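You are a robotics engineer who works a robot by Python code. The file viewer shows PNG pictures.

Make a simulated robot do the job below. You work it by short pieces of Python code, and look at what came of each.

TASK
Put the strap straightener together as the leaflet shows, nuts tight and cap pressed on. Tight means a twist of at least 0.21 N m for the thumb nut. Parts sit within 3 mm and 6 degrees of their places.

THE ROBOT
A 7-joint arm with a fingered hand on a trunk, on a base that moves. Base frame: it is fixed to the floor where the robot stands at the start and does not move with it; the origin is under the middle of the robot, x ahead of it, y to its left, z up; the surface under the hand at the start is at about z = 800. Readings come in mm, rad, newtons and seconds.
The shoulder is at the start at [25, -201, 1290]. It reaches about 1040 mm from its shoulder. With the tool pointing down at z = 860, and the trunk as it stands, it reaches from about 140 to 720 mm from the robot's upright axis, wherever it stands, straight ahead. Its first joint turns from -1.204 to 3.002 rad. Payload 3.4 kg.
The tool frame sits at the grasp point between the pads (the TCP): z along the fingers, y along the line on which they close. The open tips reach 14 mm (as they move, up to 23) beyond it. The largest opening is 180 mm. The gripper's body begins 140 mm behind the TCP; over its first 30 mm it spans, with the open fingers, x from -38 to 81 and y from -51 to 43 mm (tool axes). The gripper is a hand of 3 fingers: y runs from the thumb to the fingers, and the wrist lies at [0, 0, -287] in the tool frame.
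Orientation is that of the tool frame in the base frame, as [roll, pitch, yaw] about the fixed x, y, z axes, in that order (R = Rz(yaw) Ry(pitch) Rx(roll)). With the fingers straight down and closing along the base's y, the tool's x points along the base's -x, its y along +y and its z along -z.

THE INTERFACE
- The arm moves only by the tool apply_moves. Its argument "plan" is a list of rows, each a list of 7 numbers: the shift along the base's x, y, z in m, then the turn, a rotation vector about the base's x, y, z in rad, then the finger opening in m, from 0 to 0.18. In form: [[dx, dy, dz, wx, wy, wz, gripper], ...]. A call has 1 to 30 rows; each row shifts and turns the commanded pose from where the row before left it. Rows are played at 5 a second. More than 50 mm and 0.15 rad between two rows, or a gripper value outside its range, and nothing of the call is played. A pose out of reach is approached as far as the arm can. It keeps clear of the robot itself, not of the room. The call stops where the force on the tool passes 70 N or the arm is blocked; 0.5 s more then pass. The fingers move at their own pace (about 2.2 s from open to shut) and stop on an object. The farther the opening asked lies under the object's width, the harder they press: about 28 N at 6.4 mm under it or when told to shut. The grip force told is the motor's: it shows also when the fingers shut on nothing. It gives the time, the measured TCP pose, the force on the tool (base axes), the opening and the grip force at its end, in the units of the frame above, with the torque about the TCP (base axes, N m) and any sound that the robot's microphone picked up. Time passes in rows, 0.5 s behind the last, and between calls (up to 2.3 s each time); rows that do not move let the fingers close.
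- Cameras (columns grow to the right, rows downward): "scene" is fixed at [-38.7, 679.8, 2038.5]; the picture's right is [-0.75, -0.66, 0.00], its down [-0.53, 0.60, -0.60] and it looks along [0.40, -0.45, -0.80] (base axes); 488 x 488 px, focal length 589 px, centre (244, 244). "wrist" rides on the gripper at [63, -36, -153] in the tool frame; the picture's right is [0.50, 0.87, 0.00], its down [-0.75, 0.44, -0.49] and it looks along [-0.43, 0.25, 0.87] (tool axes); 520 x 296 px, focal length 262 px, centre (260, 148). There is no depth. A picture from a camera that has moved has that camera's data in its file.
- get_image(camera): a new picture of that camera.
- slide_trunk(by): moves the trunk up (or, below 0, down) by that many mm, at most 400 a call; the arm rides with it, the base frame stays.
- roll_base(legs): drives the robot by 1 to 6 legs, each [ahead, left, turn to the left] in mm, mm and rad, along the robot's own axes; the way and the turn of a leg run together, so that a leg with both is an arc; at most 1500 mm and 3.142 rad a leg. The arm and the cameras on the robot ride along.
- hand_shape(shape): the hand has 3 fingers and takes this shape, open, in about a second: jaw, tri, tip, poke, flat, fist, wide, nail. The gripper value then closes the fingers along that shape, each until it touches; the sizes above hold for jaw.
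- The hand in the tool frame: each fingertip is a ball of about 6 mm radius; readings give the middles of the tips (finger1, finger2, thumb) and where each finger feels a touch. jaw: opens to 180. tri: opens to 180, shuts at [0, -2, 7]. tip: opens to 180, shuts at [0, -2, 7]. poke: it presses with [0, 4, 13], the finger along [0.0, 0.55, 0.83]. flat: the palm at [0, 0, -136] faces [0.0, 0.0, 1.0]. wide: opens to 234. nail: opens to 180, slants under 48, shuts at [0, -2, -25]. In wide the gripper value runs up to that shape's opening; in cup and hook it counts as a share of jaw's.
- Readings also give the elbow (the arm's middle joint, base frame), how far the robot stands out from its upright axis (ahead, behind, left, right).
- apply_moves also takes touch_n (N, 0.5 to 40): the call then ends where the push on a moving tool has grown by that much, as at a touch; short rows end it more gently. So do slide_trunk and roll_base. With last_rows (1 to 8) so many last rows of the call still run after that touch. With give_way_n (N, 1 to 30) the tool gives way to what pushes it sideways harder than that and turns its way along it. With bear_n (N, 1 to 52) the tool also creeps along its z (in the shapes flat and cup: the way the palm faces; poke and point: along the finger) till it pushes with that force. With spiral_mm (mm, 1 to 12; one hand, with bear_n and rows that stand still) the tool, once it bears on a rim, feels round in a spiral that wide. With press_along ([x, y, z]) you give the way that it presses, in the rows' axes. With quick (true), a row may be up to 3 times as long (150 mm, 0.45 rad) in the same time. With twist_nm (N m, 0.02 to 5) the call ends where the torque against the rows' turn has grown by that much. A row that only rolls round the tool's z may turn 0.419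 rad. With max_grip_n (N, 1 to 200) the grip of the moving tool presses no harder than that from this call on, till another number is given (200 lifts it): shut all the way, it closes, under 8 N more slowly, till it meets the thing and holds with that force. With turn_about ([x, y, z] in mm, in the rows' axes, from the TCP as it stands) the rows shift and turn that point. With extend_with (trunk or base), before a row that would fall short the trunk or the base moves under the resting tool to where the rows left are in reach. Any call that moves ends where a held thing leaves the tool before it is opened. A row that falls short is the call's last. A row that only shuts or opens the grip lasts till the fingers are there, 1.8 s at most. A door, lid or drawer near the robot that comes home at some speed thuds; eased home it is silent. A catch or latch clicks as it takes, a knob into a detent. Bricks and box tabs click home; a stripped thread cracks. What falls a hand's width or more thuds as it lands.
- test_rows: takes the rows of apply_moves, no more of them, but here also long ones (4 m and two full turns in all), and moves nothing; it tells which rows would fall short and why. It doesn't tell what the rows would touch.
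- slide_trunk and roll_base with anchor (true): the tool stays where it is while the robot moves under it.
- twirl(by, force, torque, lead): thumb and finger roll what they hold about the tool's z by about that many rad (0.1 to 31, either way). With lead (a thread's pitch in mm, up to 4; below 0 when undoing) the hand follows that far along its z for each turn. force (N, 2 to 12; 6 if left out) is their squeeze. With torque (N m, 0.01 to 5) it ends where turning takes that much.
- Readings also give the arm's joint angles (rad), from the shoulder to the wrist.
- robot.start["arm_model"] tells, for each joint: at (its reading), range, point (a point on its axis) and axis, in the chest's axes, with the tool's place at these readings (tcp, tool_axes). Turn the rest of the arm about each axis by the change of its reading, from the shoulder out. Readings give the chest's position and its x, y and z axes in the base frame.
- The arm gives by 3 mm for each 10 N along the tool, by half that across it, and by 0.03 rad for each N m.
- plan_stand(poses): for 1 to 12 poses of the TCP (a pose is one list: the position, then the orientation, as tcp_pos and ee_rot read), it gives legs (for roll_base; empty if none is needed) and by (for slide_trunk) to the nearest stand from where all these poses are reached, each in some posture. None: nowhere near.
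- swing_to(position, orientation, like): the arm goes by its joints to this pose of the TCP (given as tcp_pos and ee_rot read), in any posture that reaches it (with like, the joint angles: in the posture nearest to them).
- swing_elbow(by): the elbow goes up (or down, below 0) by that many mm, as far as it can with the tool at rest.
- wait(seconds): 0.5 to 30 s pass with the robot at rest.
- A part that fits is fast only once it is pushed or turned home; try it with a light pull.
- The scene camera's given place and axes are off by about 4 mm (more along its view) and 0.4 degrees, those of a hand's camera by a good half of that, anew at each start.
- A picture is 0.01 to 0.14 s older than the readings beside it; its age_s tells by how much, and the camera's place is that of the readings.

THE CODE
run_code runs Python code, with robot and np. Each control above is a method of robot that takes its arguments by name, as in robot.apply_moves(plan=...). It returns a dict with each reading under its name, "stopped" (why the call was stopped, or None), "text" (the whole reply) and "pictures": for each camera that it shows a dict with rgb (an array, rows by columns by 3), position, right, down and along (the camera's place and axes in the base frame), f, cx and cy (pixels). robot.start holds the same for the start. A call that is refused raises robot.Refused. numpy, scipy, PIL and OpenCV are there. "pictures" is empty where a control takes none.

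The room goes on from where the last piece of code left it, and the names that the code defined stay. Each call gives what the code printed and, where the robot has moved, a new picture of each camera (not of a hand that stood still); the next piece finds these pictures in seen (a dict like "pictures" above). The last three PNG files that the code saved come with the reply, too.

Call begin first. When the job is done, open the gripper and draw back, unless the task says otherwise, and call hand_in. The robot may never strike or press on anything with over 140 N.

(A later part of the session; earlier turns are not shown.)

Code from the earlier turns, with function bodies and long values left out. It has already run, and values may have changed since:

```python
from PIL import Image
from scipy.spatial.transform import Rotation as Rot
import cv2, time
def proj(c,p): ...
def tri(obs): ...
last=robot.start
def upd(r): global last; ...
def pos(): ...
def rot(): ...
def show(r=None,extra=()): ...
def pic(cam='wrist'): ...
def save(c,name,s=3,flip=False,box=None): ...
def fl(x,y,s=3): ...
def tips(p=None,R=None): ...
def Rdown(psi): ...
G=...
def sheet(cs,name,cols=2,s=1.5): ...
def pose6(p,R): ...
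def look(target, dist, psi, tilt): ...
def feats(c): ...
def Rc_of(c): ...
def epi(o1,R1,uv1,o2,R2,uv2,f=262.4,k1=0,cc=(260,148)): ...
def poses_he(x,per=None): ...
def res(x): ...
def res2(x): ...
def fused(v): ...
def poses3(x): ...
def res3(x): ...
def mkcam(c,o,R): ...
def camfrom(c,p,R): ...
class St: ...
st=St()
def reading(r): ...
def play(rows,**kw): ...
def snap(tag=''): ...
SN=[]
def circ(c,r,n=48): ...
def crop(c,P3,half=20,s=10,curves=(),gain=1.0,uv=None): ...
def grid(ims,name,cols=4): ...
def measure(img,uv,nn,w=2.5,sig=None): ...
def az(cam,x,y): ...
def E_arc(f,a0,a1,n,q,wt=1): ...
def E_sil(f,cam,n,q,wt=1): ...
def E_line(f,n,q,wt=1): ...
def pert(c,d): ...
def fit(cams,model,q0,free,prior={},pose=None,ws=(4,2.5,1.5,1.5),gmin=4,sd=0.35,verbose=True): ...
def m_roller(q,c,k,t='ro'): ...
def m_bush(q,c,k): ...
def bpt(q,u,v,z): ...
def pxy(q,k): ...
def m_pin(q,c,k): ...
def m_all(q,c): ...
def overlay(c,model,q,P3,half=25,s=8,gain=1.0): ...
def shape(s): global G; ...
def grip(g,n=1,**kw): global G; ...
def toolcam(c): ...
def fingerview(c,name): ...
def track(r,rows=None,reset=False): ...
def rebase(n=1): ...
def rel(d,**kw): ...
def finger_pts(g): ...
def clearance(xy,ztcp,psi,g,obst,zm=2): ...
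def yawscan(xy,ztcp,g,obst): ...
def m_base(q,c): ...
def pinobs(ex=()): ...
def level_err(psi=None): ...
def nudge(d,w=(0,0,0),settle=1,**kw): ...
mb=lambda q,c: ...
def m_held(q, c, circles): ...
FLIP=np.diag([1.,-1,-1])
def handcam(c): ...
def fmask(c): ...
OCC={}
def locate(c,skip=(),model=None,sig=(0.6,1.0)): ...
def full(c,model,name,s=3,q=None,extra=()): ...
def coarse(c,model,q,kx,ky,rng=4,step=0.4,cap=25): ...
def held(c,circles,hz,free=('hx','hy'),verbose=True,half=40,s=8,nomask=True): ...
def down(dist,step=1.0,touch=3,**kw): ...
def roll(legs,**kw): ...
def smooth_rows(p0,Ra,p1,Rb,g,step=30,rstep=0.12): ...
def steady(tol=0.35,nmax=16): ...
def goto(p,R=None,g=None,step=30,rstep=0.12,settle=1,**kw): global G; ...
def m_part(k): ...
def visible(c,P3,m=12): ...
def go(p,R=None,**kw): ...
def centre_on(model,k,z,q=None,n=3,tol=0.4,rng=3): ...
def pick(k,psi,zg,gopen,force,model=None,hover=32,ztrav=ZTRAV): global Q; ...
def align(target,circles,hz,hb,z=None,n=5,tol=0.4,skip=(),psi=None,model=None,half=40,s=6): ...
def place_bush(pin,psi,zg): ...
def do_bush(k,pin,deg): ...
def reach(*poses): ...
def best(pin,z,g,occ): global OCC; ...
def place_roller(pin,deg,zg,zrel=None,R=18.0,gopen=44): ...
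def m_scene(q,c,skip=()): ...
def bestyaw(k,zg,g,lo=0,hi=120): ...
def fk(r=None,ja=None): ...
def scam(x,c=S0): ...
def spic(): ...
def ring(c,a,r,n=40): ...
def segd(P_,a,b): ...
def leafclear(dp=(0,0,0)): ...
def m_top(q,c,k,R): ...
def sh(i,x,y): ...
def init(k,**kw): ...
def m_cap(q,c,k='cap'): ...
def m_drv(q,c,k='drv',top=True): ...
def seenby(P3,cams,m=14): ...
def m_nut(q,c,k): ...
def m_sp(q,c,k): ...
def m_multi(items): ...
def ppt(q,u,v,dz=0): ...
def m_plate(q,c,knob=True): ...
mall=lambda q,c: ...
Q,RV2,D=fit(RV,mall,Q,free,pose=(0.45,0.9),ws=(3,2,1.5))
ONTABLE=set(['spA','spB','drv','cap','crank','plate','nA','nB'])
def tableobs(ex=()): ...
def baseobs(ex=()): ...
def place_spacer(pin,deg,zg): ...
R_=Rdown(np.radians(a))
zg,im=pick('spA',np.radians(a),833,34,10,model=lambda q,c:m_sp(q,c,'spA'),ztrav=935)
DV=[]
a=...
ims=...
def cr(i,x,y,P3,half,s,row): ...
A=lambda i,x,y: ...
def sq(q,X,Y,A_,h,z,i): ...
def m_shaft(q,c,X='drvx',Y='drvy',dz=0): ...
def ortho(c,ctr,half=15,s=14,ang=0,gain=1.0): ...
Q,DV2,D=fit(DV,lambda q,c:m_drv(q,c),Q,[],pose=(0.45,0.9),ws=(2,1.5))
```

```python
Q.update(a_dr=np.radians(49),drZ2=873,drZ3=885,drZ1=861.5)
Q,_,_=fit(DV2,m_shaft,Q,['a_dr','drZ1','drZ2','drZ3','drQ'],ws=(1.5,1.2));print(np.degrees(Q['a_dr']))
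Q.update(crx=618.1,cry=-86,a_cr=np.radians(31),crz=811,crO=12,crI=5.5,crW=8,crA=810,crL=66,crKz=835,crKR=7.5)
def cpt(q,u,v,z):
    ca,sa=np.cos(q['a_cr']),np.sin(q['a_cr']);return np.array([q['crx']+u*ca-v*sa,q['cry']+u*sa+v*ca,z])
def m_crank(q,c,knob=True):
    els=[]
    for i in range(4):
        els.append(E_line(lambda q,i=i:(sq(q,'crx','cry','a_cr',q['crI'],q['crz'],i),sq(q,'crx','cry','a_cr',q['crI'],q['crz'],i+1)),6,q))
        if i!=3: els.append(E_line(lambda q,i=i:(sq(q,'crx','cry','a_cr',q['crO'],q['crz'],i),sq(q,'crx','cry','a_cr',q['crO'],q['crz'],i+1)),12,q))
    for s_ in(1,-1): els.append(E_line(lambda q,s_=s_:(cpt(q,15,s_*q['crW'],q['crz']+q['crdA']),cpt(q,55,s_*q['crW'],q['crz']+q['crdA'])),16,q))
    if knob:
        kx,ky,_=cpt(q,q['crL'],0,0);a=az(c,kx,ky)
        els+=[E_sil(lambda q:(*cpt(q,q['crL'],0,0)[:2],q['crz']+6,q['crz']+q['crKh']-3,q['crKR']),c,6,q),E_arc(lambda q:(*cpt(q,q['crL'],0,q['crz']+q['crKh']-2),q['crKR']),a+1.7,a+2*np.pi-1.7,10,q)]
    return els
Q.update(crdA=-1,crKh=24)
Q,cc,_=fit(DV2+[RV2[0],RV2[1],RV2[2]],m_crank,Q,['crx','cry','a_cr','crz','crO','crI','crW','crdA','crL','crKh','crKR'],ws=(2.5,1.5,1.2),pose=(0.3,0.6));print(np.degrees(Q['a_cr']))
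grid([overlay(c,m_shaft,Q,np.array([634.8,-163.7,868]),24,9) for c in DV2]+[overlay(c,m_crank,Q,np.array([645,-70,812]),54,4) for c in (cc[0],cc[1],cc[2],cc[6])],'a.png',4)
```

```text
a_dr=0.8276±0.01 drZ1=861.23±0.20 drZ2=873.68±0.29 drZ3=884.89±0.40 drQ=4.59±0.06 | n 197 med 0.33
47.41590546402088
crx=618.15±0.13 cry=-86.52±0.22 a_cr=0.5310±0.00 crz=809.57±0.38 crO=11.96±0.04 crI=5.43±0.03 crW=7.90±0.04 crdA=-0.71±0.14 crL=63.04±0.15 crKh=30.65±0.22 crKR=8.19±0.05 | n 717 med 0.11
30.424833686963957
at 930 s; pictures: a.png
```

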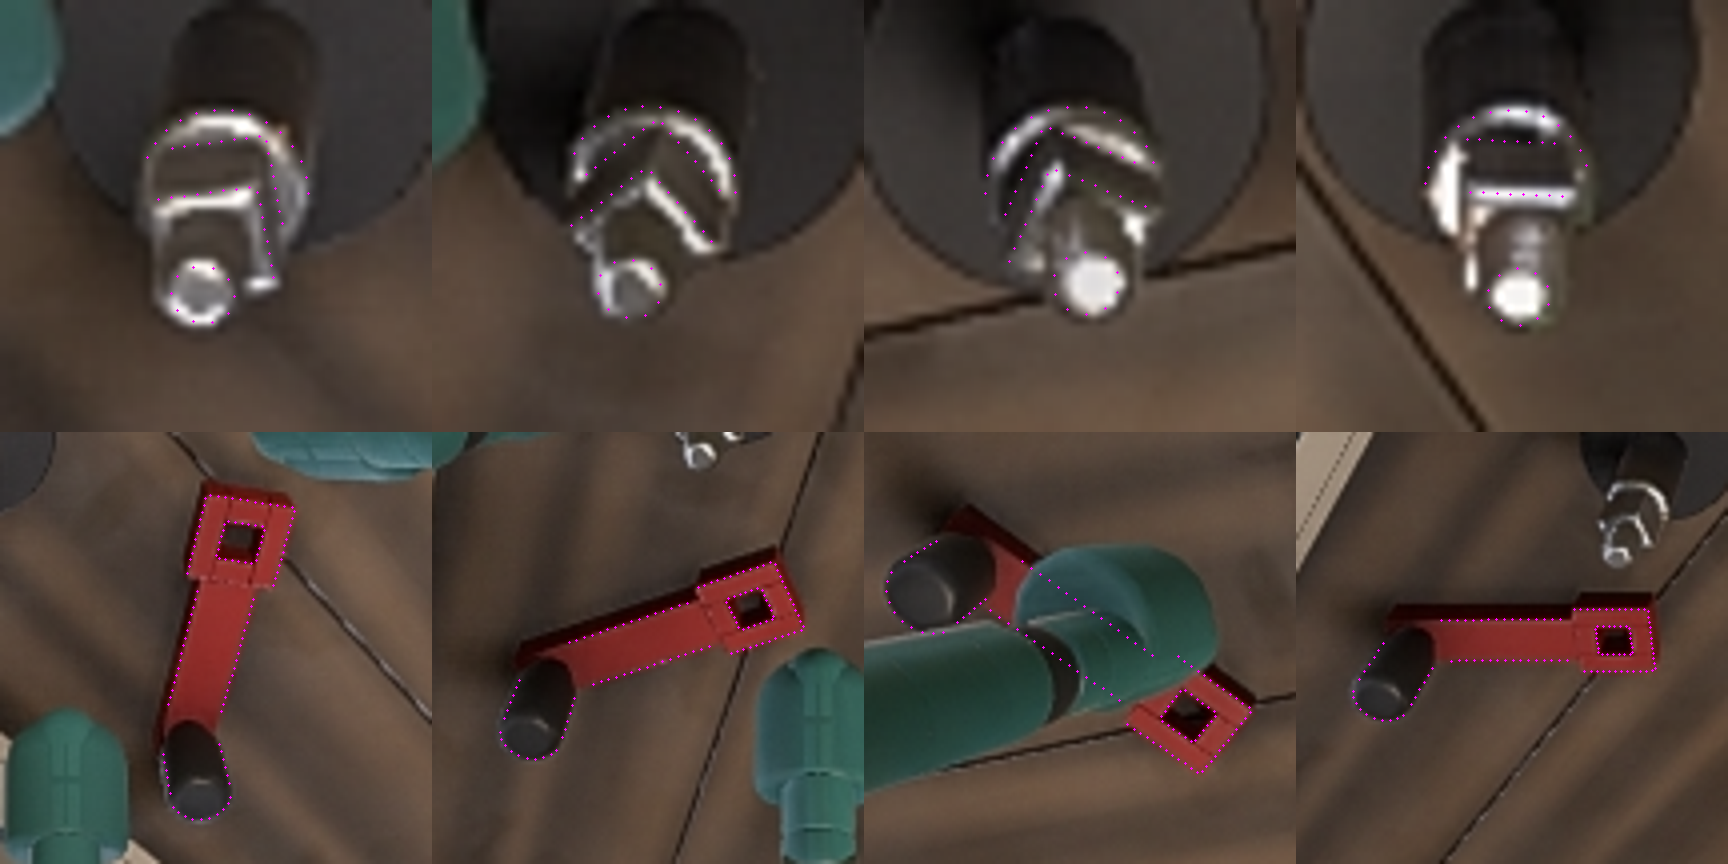

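```python
print('D',yawscan(pxy(Q,'D'),868,26,baseobs(['D'])))
PSI0=np.radians(-10+120);xy=(Q['drvx'],Q['drvy'])
go((*xy,925),Rdown(PSI0),g=32)
zg,im=pick('drv',PSI0,855,32,15,model=m_drv,hover=45,ztrav=925);ONTABLE.discard('drv')
cpre=SN[-1];ZG_D=zg
DRV=[(0,20.56,-2.6,2.6,48,1),(-28.4,20.56,-1.0,1.0,16,1),(55.4,2.7,0,2*np.pi,12,1)]
ims=[]
for cc in (cpre,snap()):
    qh,im=held(cc,DRV,829.6-zg,free=('hx','hy','a_sx','a_sy'),half=50,s=8);ims.append(im)
grid(ims,'a.png',2);show()
```

```text
D {0: 6.7, 10: 2.0, 20: 2.0, 30: 2.0, 40: 3.8, 50: 8.4, 60: 8.6, 70: 10.4, 80: 13.3, 90: 11.8, 100: 9.2, 110: 8.5}
pick drv clearance 45.5
  centre drv [ 634.3 -164.3] d [-0.02  0.1  -0.81] w [1.53 2.03 0.  ]
  centre drv [ 633.6 -163.4] d [ 0.36  0.47 -0.21] w [1.04 2.24 0.  ]
  centre drv [ 633.6 -163.3] d [ 0.38  0.51 -0.26] w [1.04 2.24 0.  ]
  centre drv [ 635.1 -163.8] d [-0.28 -1.06  0.89] w [2.11 1.53 0.  ]
t 946.2 stop None tcp [635.9, -162.5, 854.2] rot [-3.141, -0.003, -1.222] F [0.5, 0.2, 0.1] T [-0.01, -0.02, -0.01] gap 9.9 gf 11.1 ('touch', [[7.7, 4.2, 6.8], [-6.1, 5.3, 7.4], [-0.2, -6.3, 7.2]])
hx=0.96±0.06 hy=-0.83±0.08 a_sx=-0.0002±0.00 a_sy=0.0073±0.00 | n 47 med 0.22
hx=0.71±0.08 hy=-1.83±0.09 a_sx=0.0093±0.00 a_sy=-0.0147±0.00 | n 38 med 0.2
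t 951.5 stop None tcp [635.0, -162.4, 925.2] rot [-3.141, -0.003, -1.222] F [-0.1, 1.7, -0.7] T [-0.01, -0.01, -0.05] gap 10.2 gf 14.8
at 952 s; pictures: scene, wrist, a.png
```

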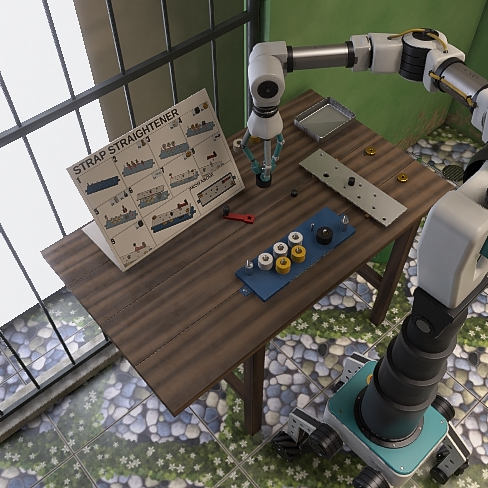

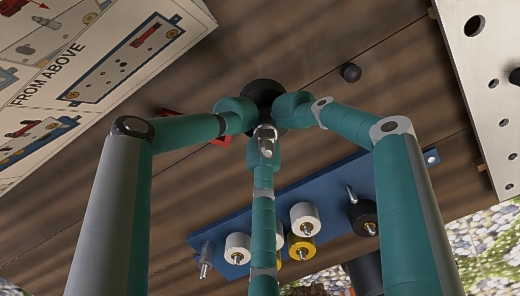

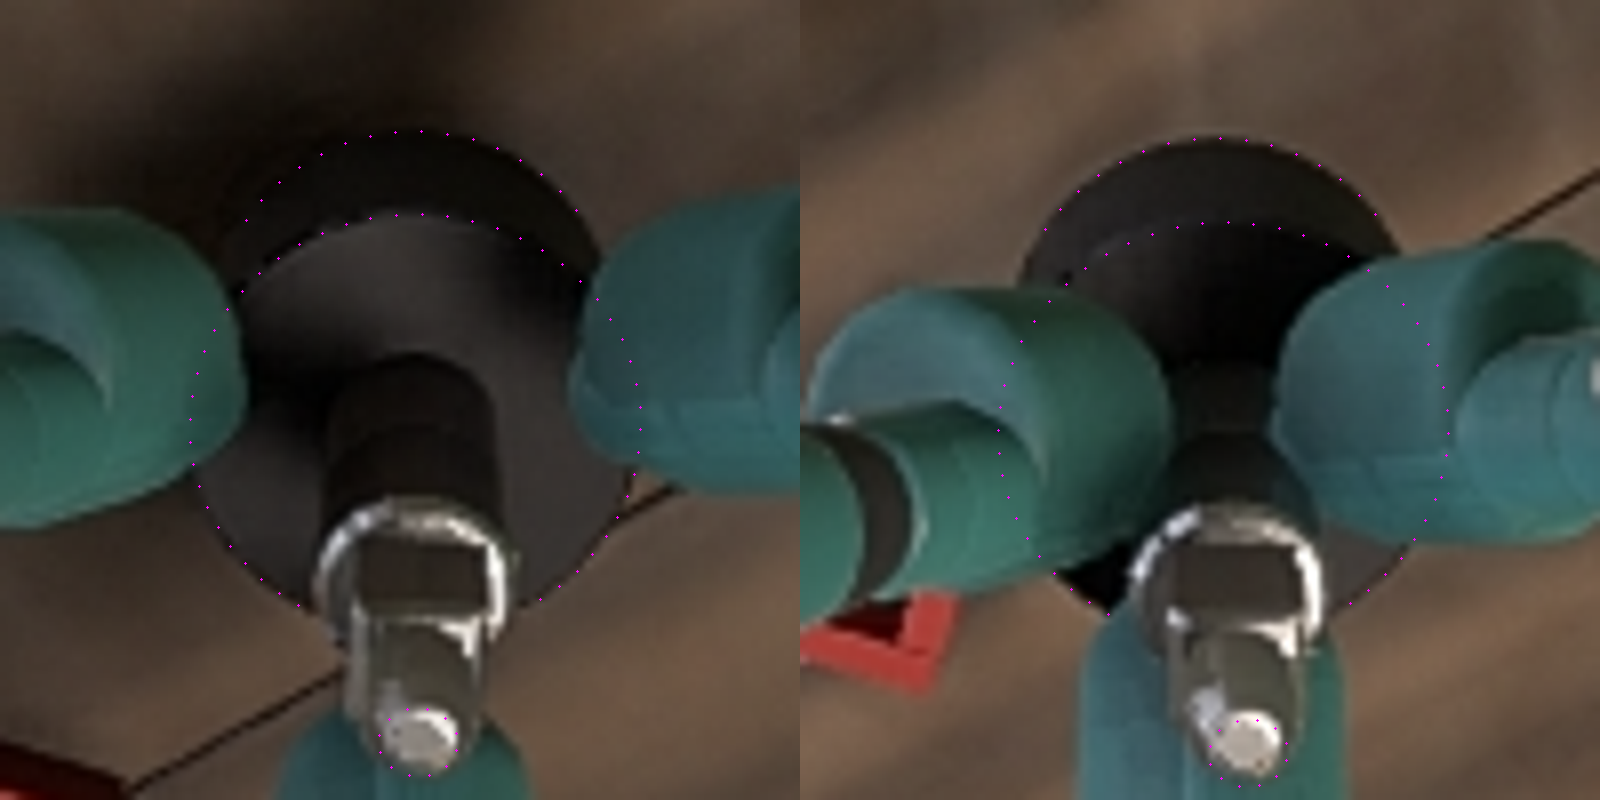

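```python
def align(target,circles,hz,hb,z=None,n=5,tol=0.4,skip=(),psi=None,model=None,half=40,s=6,free=('hx','hy')):
    for i in range(n):
        c0=snap();qh,im=held(c0,circles,hz,verbose=False,half=half,s=s,free=free)
        ptool=FLIP@np.array([qh['hx']+(hb-hz)*qh['a_sx'],qh['hy']+(hb-hz)*qh['a_sy'],hb])
        c=locate(c0,skip,model);pw=c['tp']+c['tR']@ptool
        d=np.r_[np.array(target[:2])-pw[:2],0 if z is None else z-c['tp'][2]]
        w=np.cross(c['tR'][:,2],[0,0,-1.]) if psi is None else Rot.from_matrix(Rdown(psi)@c['tR'].T).as_rotvec()
        print('  align held',np.round([qh['hx'],qh['hy'],qh['a_sx']*1e3,qh['a_sy']*1e3],2),'d',d,'w',w*1000,'D',c['D'])
        if np.hypot(d[0],d[1])<tol and abs(d[2])<1.5 and np.linalg.norm(w)<0.010: break
        w=0*w if np.linalg.norm(w)<0.007 else 0.6*w
        k=1 if np.hypot(d[0],d[1])>1.5 else 0.7
        if i<n-1: nudge(k*d*[1,1,abs(d[2])>1]-np.cross(w,c['tR']@ptool),w);steady()
    return c,d,im
PSI1=PSI0-np.radians(55.2);xy=pxy(Q,'D');hb=800.3-zg;hz=829.6-zg
go(np.r_[st.p[:2],940]);go((*xy,940),Rdown(PSI1));go((*xy,850-hb),Rdown(PSI1),step=12)
DRV=[(0,20.56,-2.6,2.6,48,1),(-28.4,20.56,-1.0,1.0,16,1),(31.6,7.6,-1.5,1.5,14,0.6)]
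c,d,im=align(xy,DRV,hz,hb,849-hb,skip=('D',),half=50,s=8,free=('hx','hy','a_sx','a_sy'),tol=0.35,n=6)
im.save('a.png');full(c,m_scene,'b.png')
```

```text
align held [  0.67  -1.71   2.06 -12.49] d [ 3.07  0.44 -0.66] w [ 1.22 -1.8   0.  ] D [-1.06  0.45  0.21 -0.09 -0.01  0.21]
  align held [  0.62  -1.8   -5.81 -11.36] d [-0.13 -0.17 -0.46] w [ 0.91 -1.76  0.  ] D [-0.09  0.08 -0.36 -0.29 -0.11  0.07]
at 962 s; pictures: scene, wrist, a.png, b.png
```

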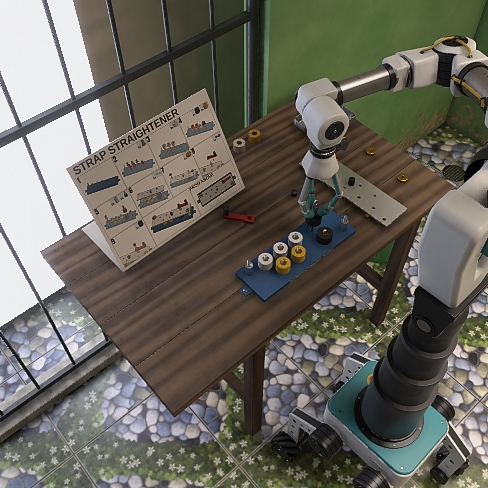

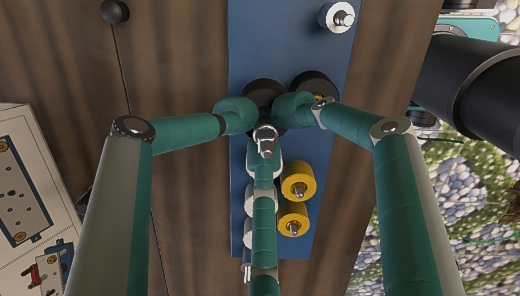

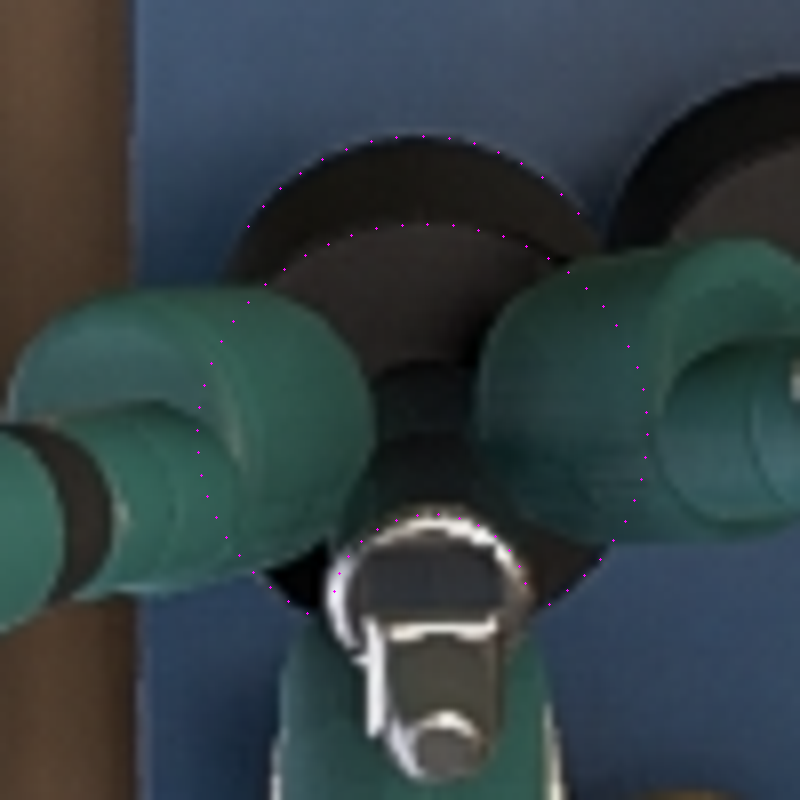

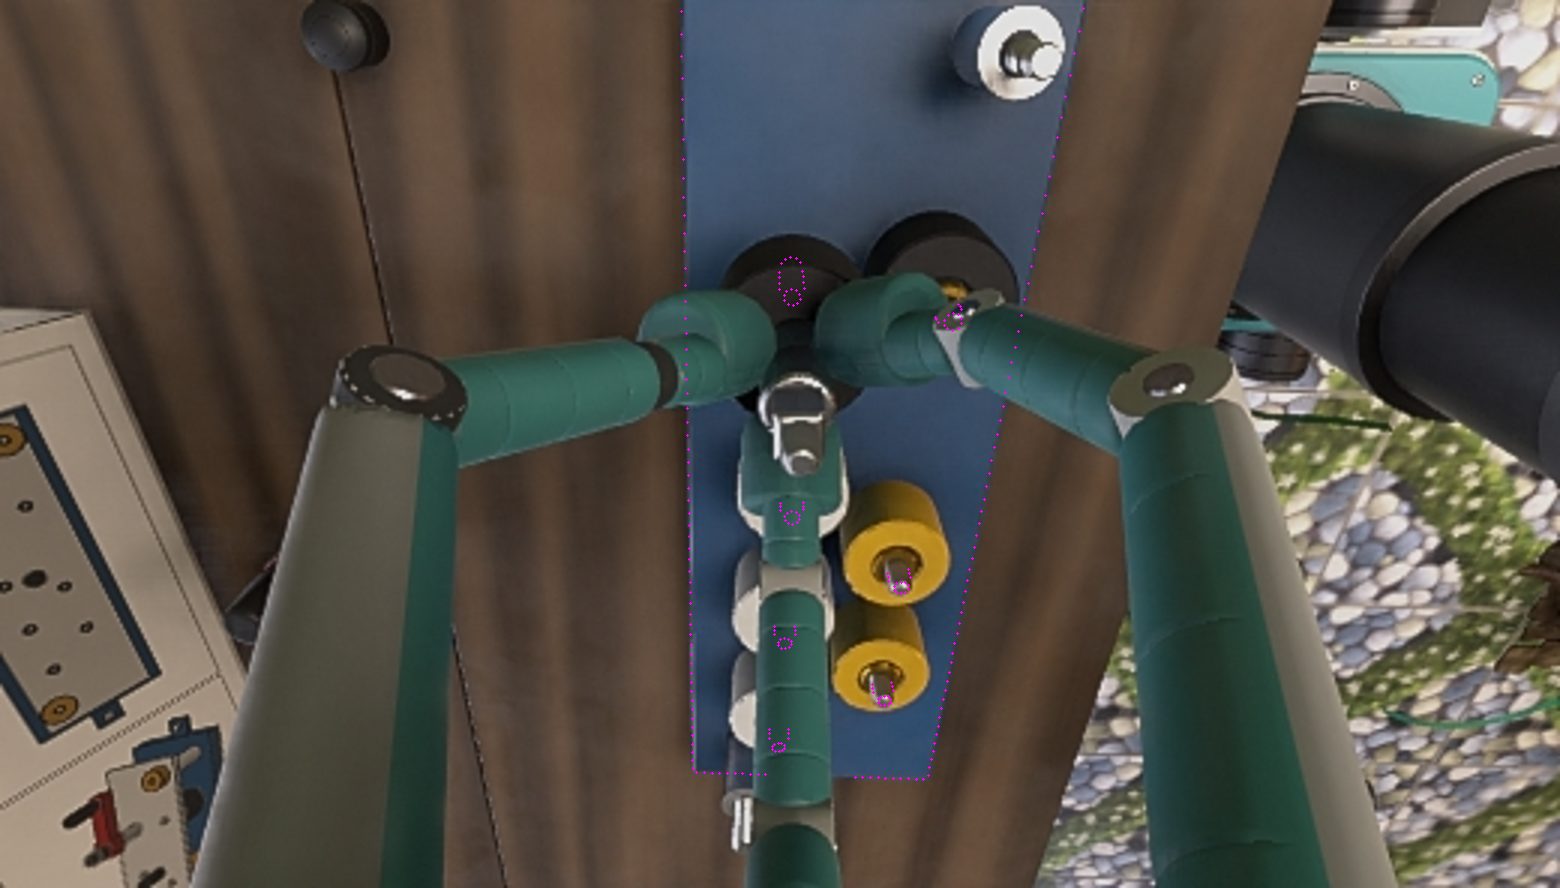

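```python
zseat=813.8-hb;print(zseat)
r=down(16,1,2.5)
if not r['stopped']:
    r=down(st.rp[2]-zseat-4,1.5,3)
    if not r['stopped']: r=down(9,1,2.5)
qh,im=held(snap(),DRV,hz,free=('hx','hy','a_sx','a_sy'),half=50,s=6);ims=[im];show(extra=['touch'])
if st.rp[2]<zseat+2.5:
    grip(28,2);OCC['D']='drive';goto(st.p+[0,0,55],step=12);c=snap();ims.append(crop(c,np.r_[xy,860],50,6))
grid(ims,'a.png',2)
```

```text
867.3095436668848
  down -> z 887.5 F [-0.4, 0.0, -1.3] T [0.0, 0.01, 0.01] stop  
  down -> z 871.0 F [-0.3, 0.2, -0.7] T [-0.03, 0.02, 0.01] stop  
  down -> z 868.1 F [-0.1, 0.4, -0.4] T [-0.01, 0.0, 0.01] stop stopped in row 7: the force on the tool changed by as much as was aske 
hx=0.48±0.07 hy=-1.80±0.09 a_sx=-0.0053±0.00 a_sy=-0.0018±0.00 | n 41 med 0.12
t 970.9 stop stopped in row 7: the force on the tool changed by as much as was asked; the commanded pose now lies on the row's line, as far along as the tool got tcp [465.8, -161.7, 868.4] rot [3.141, -0.001, -2.184] F [-0.1, 0.4, -0.4] T [-0.01, 0.0, 0.01] gap 10.3 gf 15.0 ('touch', [[7.2, 4.9, 6.3], [-5.8, 4.3, 6.1], [-0.4, -6.9, 6.9]])
at 976 s; pictures: scene, wrist, a.png
```

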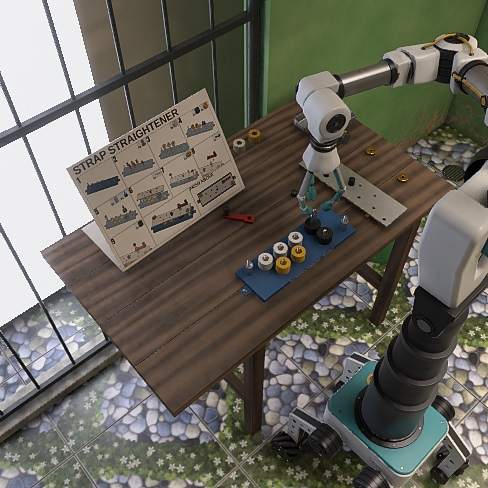

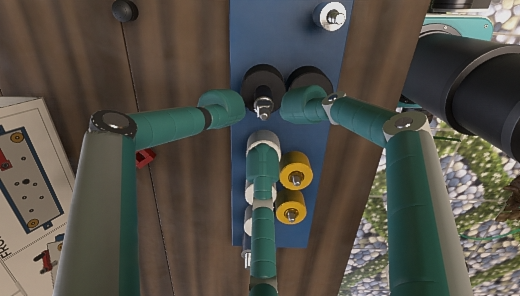

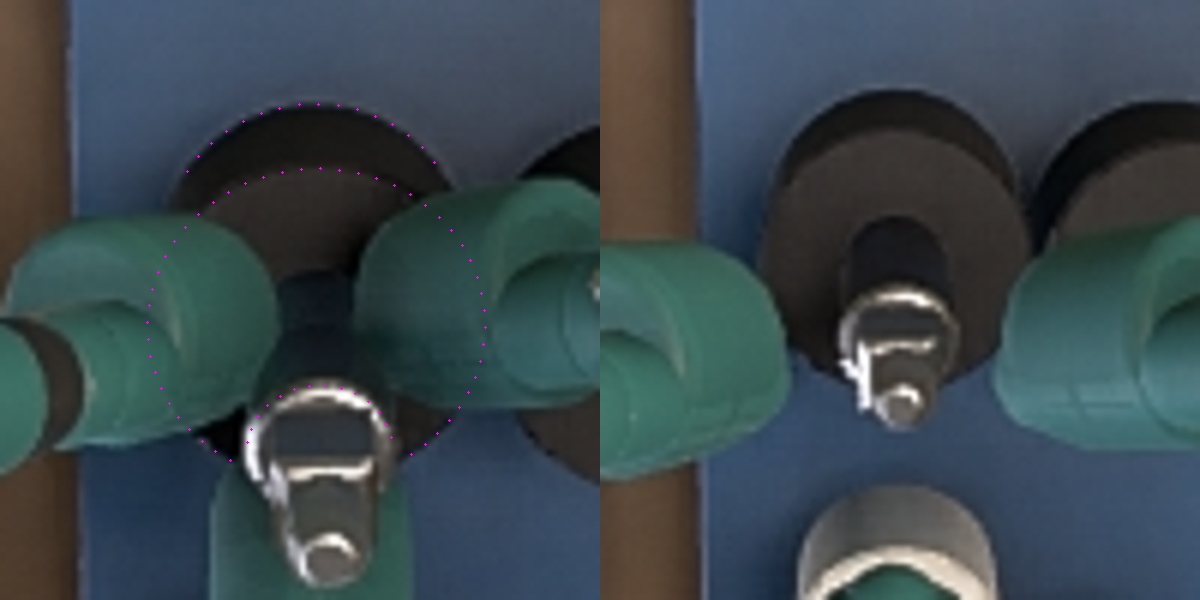

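```python
go(np.r_[st.p[:2],945])
PSIP=Q['a_p']+np.radians(100-210+360);kxy=np.array([Q['knobx'],Q['knoby']])
ca,sa=np.cos(Q['a_p']),np.sin(Q['a_p']);dk=kxy-[Q['px'],Q['py']];KUV=np.array([dk[0]*ca+dk[1]*sa,-dk[0]*sa+dk[1]*ca]);print(KUV,np.degrees(PSIP))
go((470,-300,945),Rdown(np.radians(150)),g=34);go((*kxy,930),Rdown(PSIP));go((*kxy,865),step=15)
def plate_model(q,c): return m_plate(q,c,False)
def centre_plate(z,n=4):
    for i in range(n):
        c=locate(snap(),model=plate_model);d=np.r_[kxy,z]-c['tp'];w=np.cross(c['tR'][:,2],[0,0,-1.])
        print('  d',d,'w',w*1000,'D',c['D'])
        if np.hypot(*d[:2])<0.4 and abs(d[2])<0.8 and np.linalg.norm(w)<0.006: break
        if i<n-1: nudge(d*(1 if np.linalg.norm(d)>1.5 else 0.7),0.6*w*(np.linalg.norm(w)>0.005));steady()
    return c
c=centre_plate(865,2)
goto(st.p+[0,0,837.5-c['tp'][2]],step=8,touch_n=3)
c=centre_plate(837.5);CPL=c;full(c,m_plate,'a.png');show(extra=['joint angles'])
```

```text
[ 4.16 -3.01] 244.38041215528207
  d [ 0.79 -1.63 -0.73] w [-3.4  -6.37 -0.  ] D [-0.22 -0.16 -0.18  0.01  0.08 -0.56]
  d [-0.23 -0.27  0.58] w [ 2.46 -1.67  0.  ] D [-0.49 -0.44 -0.36 -0.1  -0.03 -0.5 ]
  d [ 0.35  0.06 -0.47] w [ 3.13 -1.59  0.  ] D [-0.55  0.46  0.35  0.12  0.15 -0.97]
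t 994.0 stop None tcp [478.2, -362.6, 837.7] rot [3.141, 0.004, 1.124] F [-0.4, 0.1, -0.1] T [0.01, 0.03, -0.02] gap 34.9 gf 0.1 ('joint angles', [1.265, 1.075, -1.616, 1.819, -1.81, 1.299, -2.014])
at 994 s; pictures: scene, wrist, a.png
```

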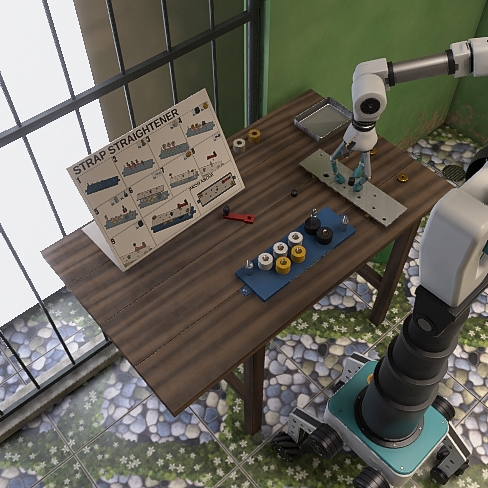

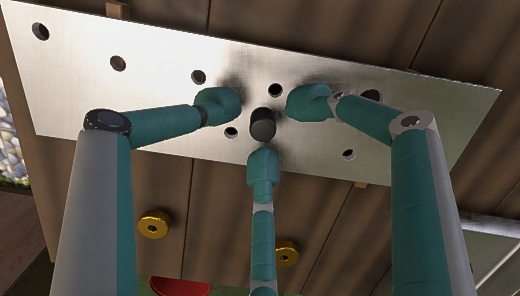

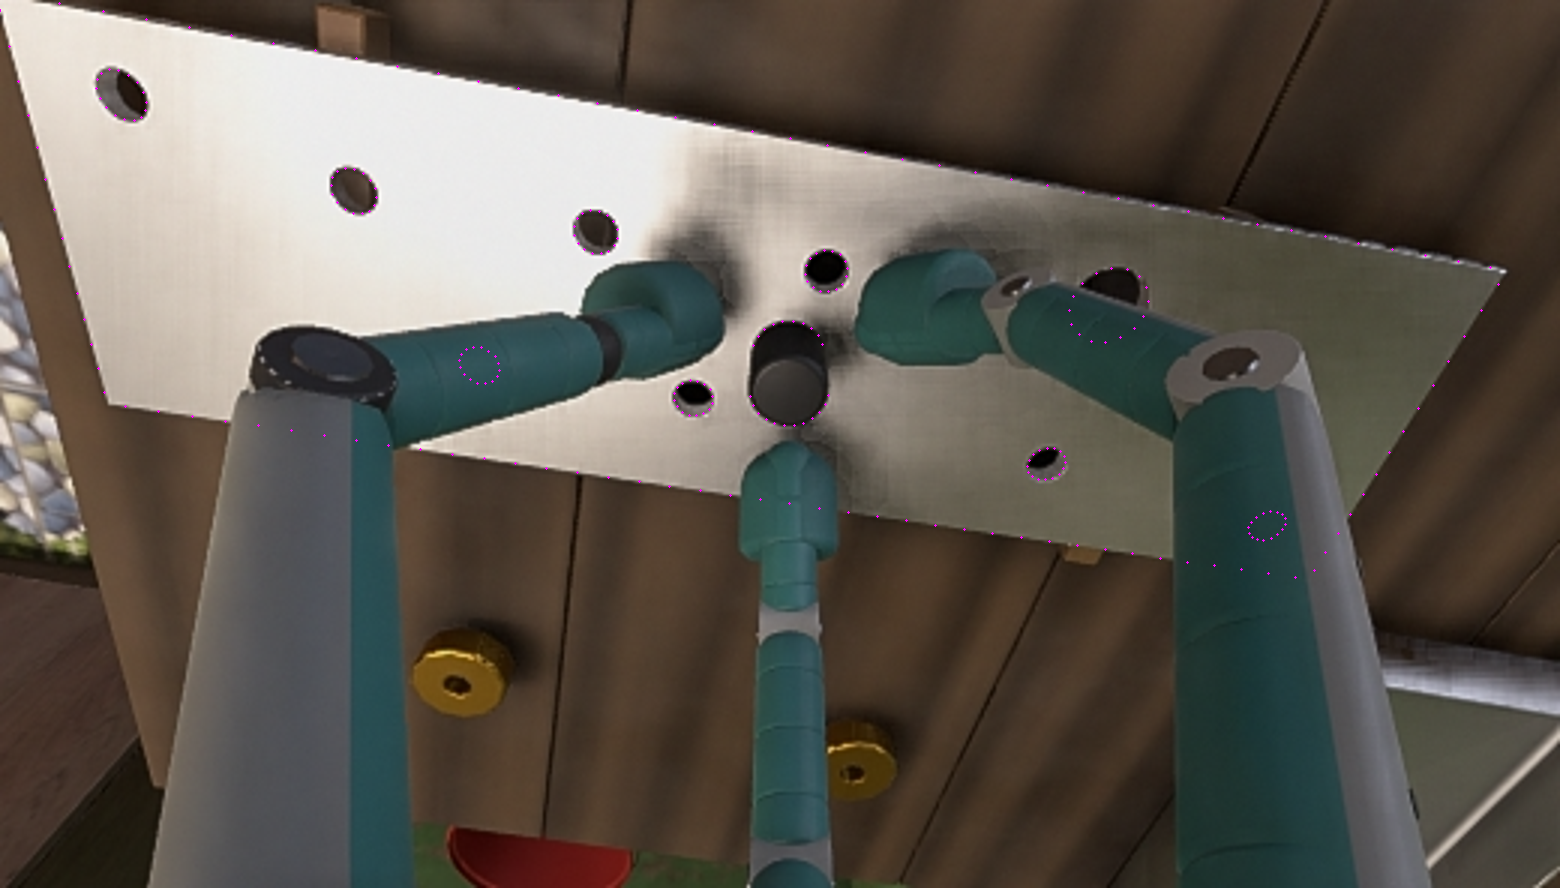

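```python
RP0=Rot.from_euler('z',Q['a_p']).as_matrix();OP0=np.array([Q['px'],Q['py'],Q['plz']])
st.inh=(CPL['tp'].copy(),CPL['tR'].copy())   # tool pose in the plate's start frame
def plate_in_hand(c,ws=(5,3,1.5,1.5)):
    p,R=st.inh;c1=camfrom(c,p,R);c1['tp'],c1['tR']=p,R
    _,cc,D=fit([c1],plate_model,Q,[],pose=(3,40),verbose=False,ws=ws)
    p=p+D[0,:3];R=Rot.from_rotvec(D[0,3:]/1000).as_matrix()@R;st.inh=(p,R)
    # plate frame in tool frame
    return R.T@(OP0-p),R.T@RP0,cc[0]
def plate_world(c):
    o,Rp,cc=plate_in_hand(c);ow=c['tp']+c['tR']@o;Rw=c['tR']@Rp
    e=Rot.from_matrix(Rw).as_euler('xyz')
    print('  plate',ow,'roll/pitch mrad',e[:2]*1000,'yaw',round(e[2],4),'| in tool',o,Rot.from_matrix(Rp@(CPL['tR'].T@RP0).T).as_rotvec()*1000)
    return ow,Rw,cc
r=play([[0,0,0,0,0,0,G/1000]]*6);F0=np.array(r['mean force']);print(F0)
grip(0,5,max_grip_n=35);show(extra=['touch']);plate_world(snap())
goto(st.p+[0,0,8],step=2);r=play([[0,0,0,0,0,0,0]]*6);show(extra=['touch','mean force']);ow,Rw,cc=plate_world(snap())
track(robot.wait(seconds=3));show(extra=['touch','mean force']);ow,Rw,cc=plate_world(snap())
full(cc,m_plate,'a.png')
```

```text
[-0.05 -0.02 -0.19]
t 997.1 stop None tcp [477.8, -361.1, 836.7] rot [3.14, 0.004, 1.124] F [-0.7, 0.1, -0.3] T [-0.03, -0.04, 0.0] gap 15.9 gf 20.2 ('touch', [[7.8, 5.1, 6.9], [-8.0, 4.9, 6.7], [-0.2, -7.8, 7.0]])
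  plate [ 474.91 -358.92  817.93] roll/pitch mrad [ 0.02 -0.73] yaw -0.0972 | in tool [ 1.96 -4.21 19.12] [-0.4  -0.01 -0.43]
t 1001.0 stop stopped in row 4: the held thing left the tool; the commanded pose is now the measured one tcp [479.7, -361.9, 847.0] rot [3.141, 0.004, 1.124] F [0.8, -1.1, 0.3] T [-0.01, 0.0, -0.06] gap 0.0 gf 27.7 ('touch', None) ('mean force', [0.06, -0.17, -2.58])
  plate [ 475.99 -359.06  827.57] roll/pitch mrad [ 62.43 -64.08] yaw -0.0866 | in tool [ 1.77 -4.52 19.94] [-37.95  80.91 -13.24]
t 1005.5 stop None tcp [479.7, -362.0, 846.9] rot [3.141, 0.004, 1.124] F [-0.2, -0.1, -0.2] T [0.0, 0.02, 0.02] gap 0.0 gf 27.9 ('touch', None) ('mean force', [-0.01, -0.02, 0.01])
  plate [ 475.88 -359.29  827.39] roll/pitch mrad [ 72.34 -65.24] yaw -0.0881 | in tool [ 1.56 -4.54 20.08] [-35.68  90.59 -12.16]
at 1007 s; pictures: scene, wrist, a.png
```

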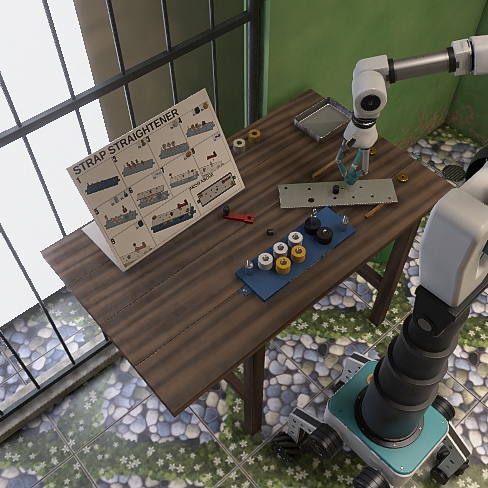

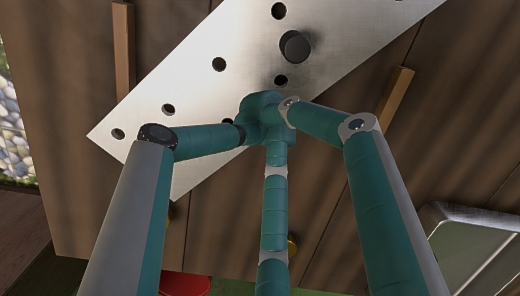

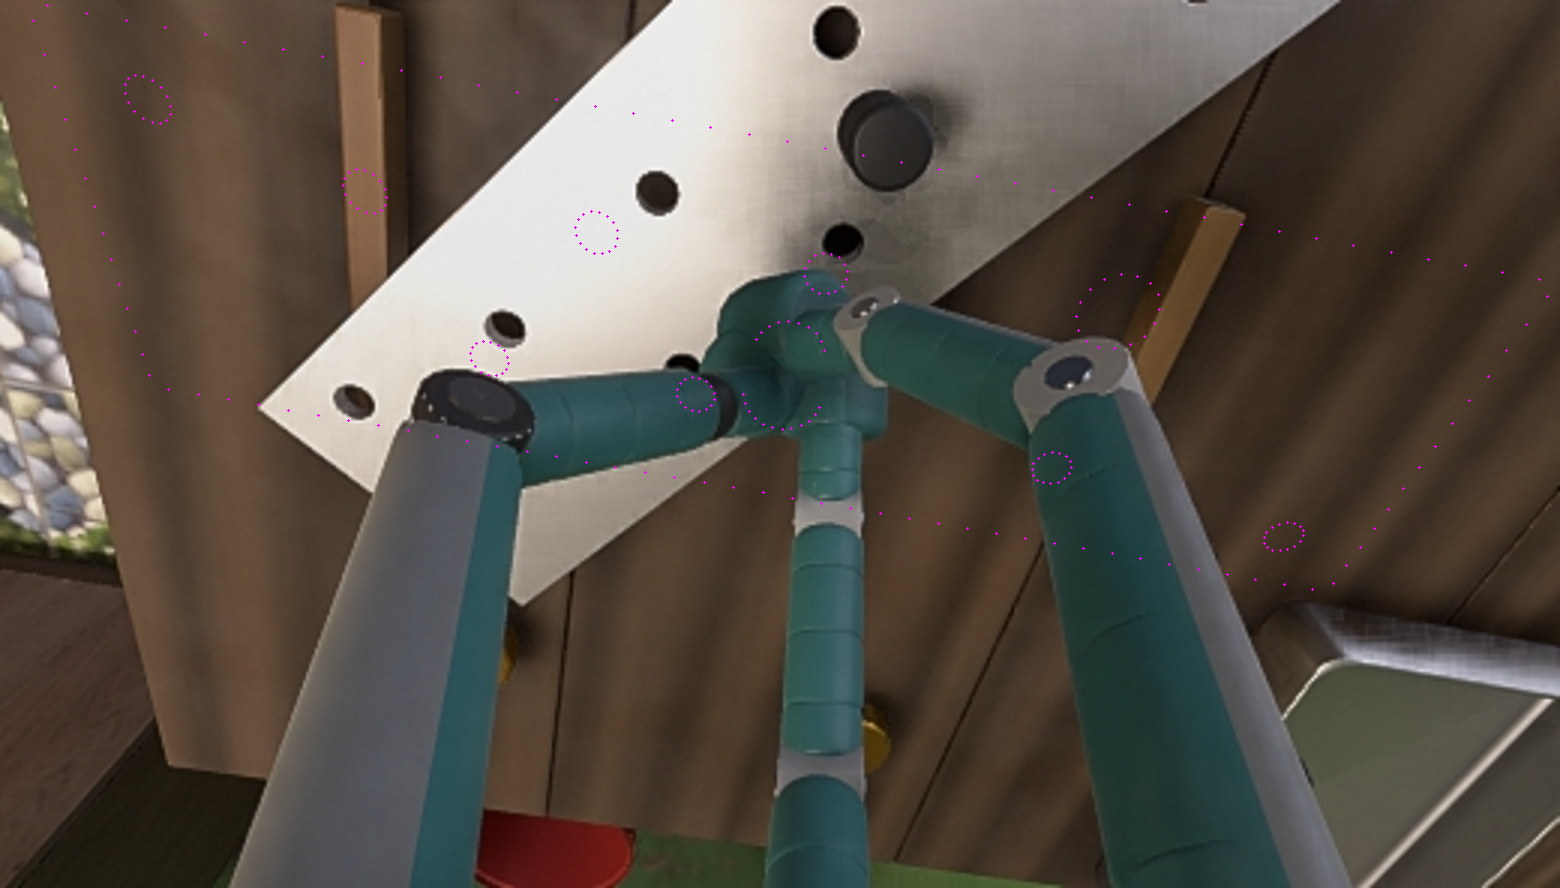

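```python
print(last['text'])
goto(np.r_[st.p[:2],900],step=12,g=0);grip(60,2,max_grip_n=10);go(np.r_[st.p[:2],960]);grip(180,2)
MV=[]
for p,a in [((500,-300,970),244),((520,-260,970),170),((520,-220,970),90),((540,-170,960),20)]:
    go(p,Rdown(np.radians(a)));MV.append(snap())
sheet(MV,'a.png',2,1.5);save(pic('scene'),'b.png',6,box=(210,130,430,310))
```

```text
time: 1005.5
tcp_pos: [479.7, -362.0, 846.9]
ee_rot: [3.141, 0.004, 1.124]
force: [-0.2, -0.1, -0.2]
mean force: [-0.01, -0.02, 0.01]
ft_torque: [0.0, 0.02, 0.02]
finger_gap: 0.0
gripper_force: 27.9
shape: tri
fingertips: [[1.8, -12.6, 3.4], [15.7, 2.2, 2.2], [-0.4, 5.2, 4.9]]
joint angles: [1.278, 1.08, -1.607, 1.826, -1.801, 1.316, -2.014]
elbow: [234.3, -599.2, 1234.2]
trunk travel left (down, up): [-406.0, 137.0]
robot x, y, heading: [64.7, -52.5, -0.097]
stands out: [545.0, 282.0, 257.0, 605.0]
chest position: [69.6, -60.4, 1299.3]
chest axes: [[0.995, -0.0982, -0.0157], [0.0983, 0.9951, 0.0051], [0.0152, -0.0066, 0.9999]]
stops so far: 1
at 1033 s; pictures: scene, wrist, a.png, b.png
```

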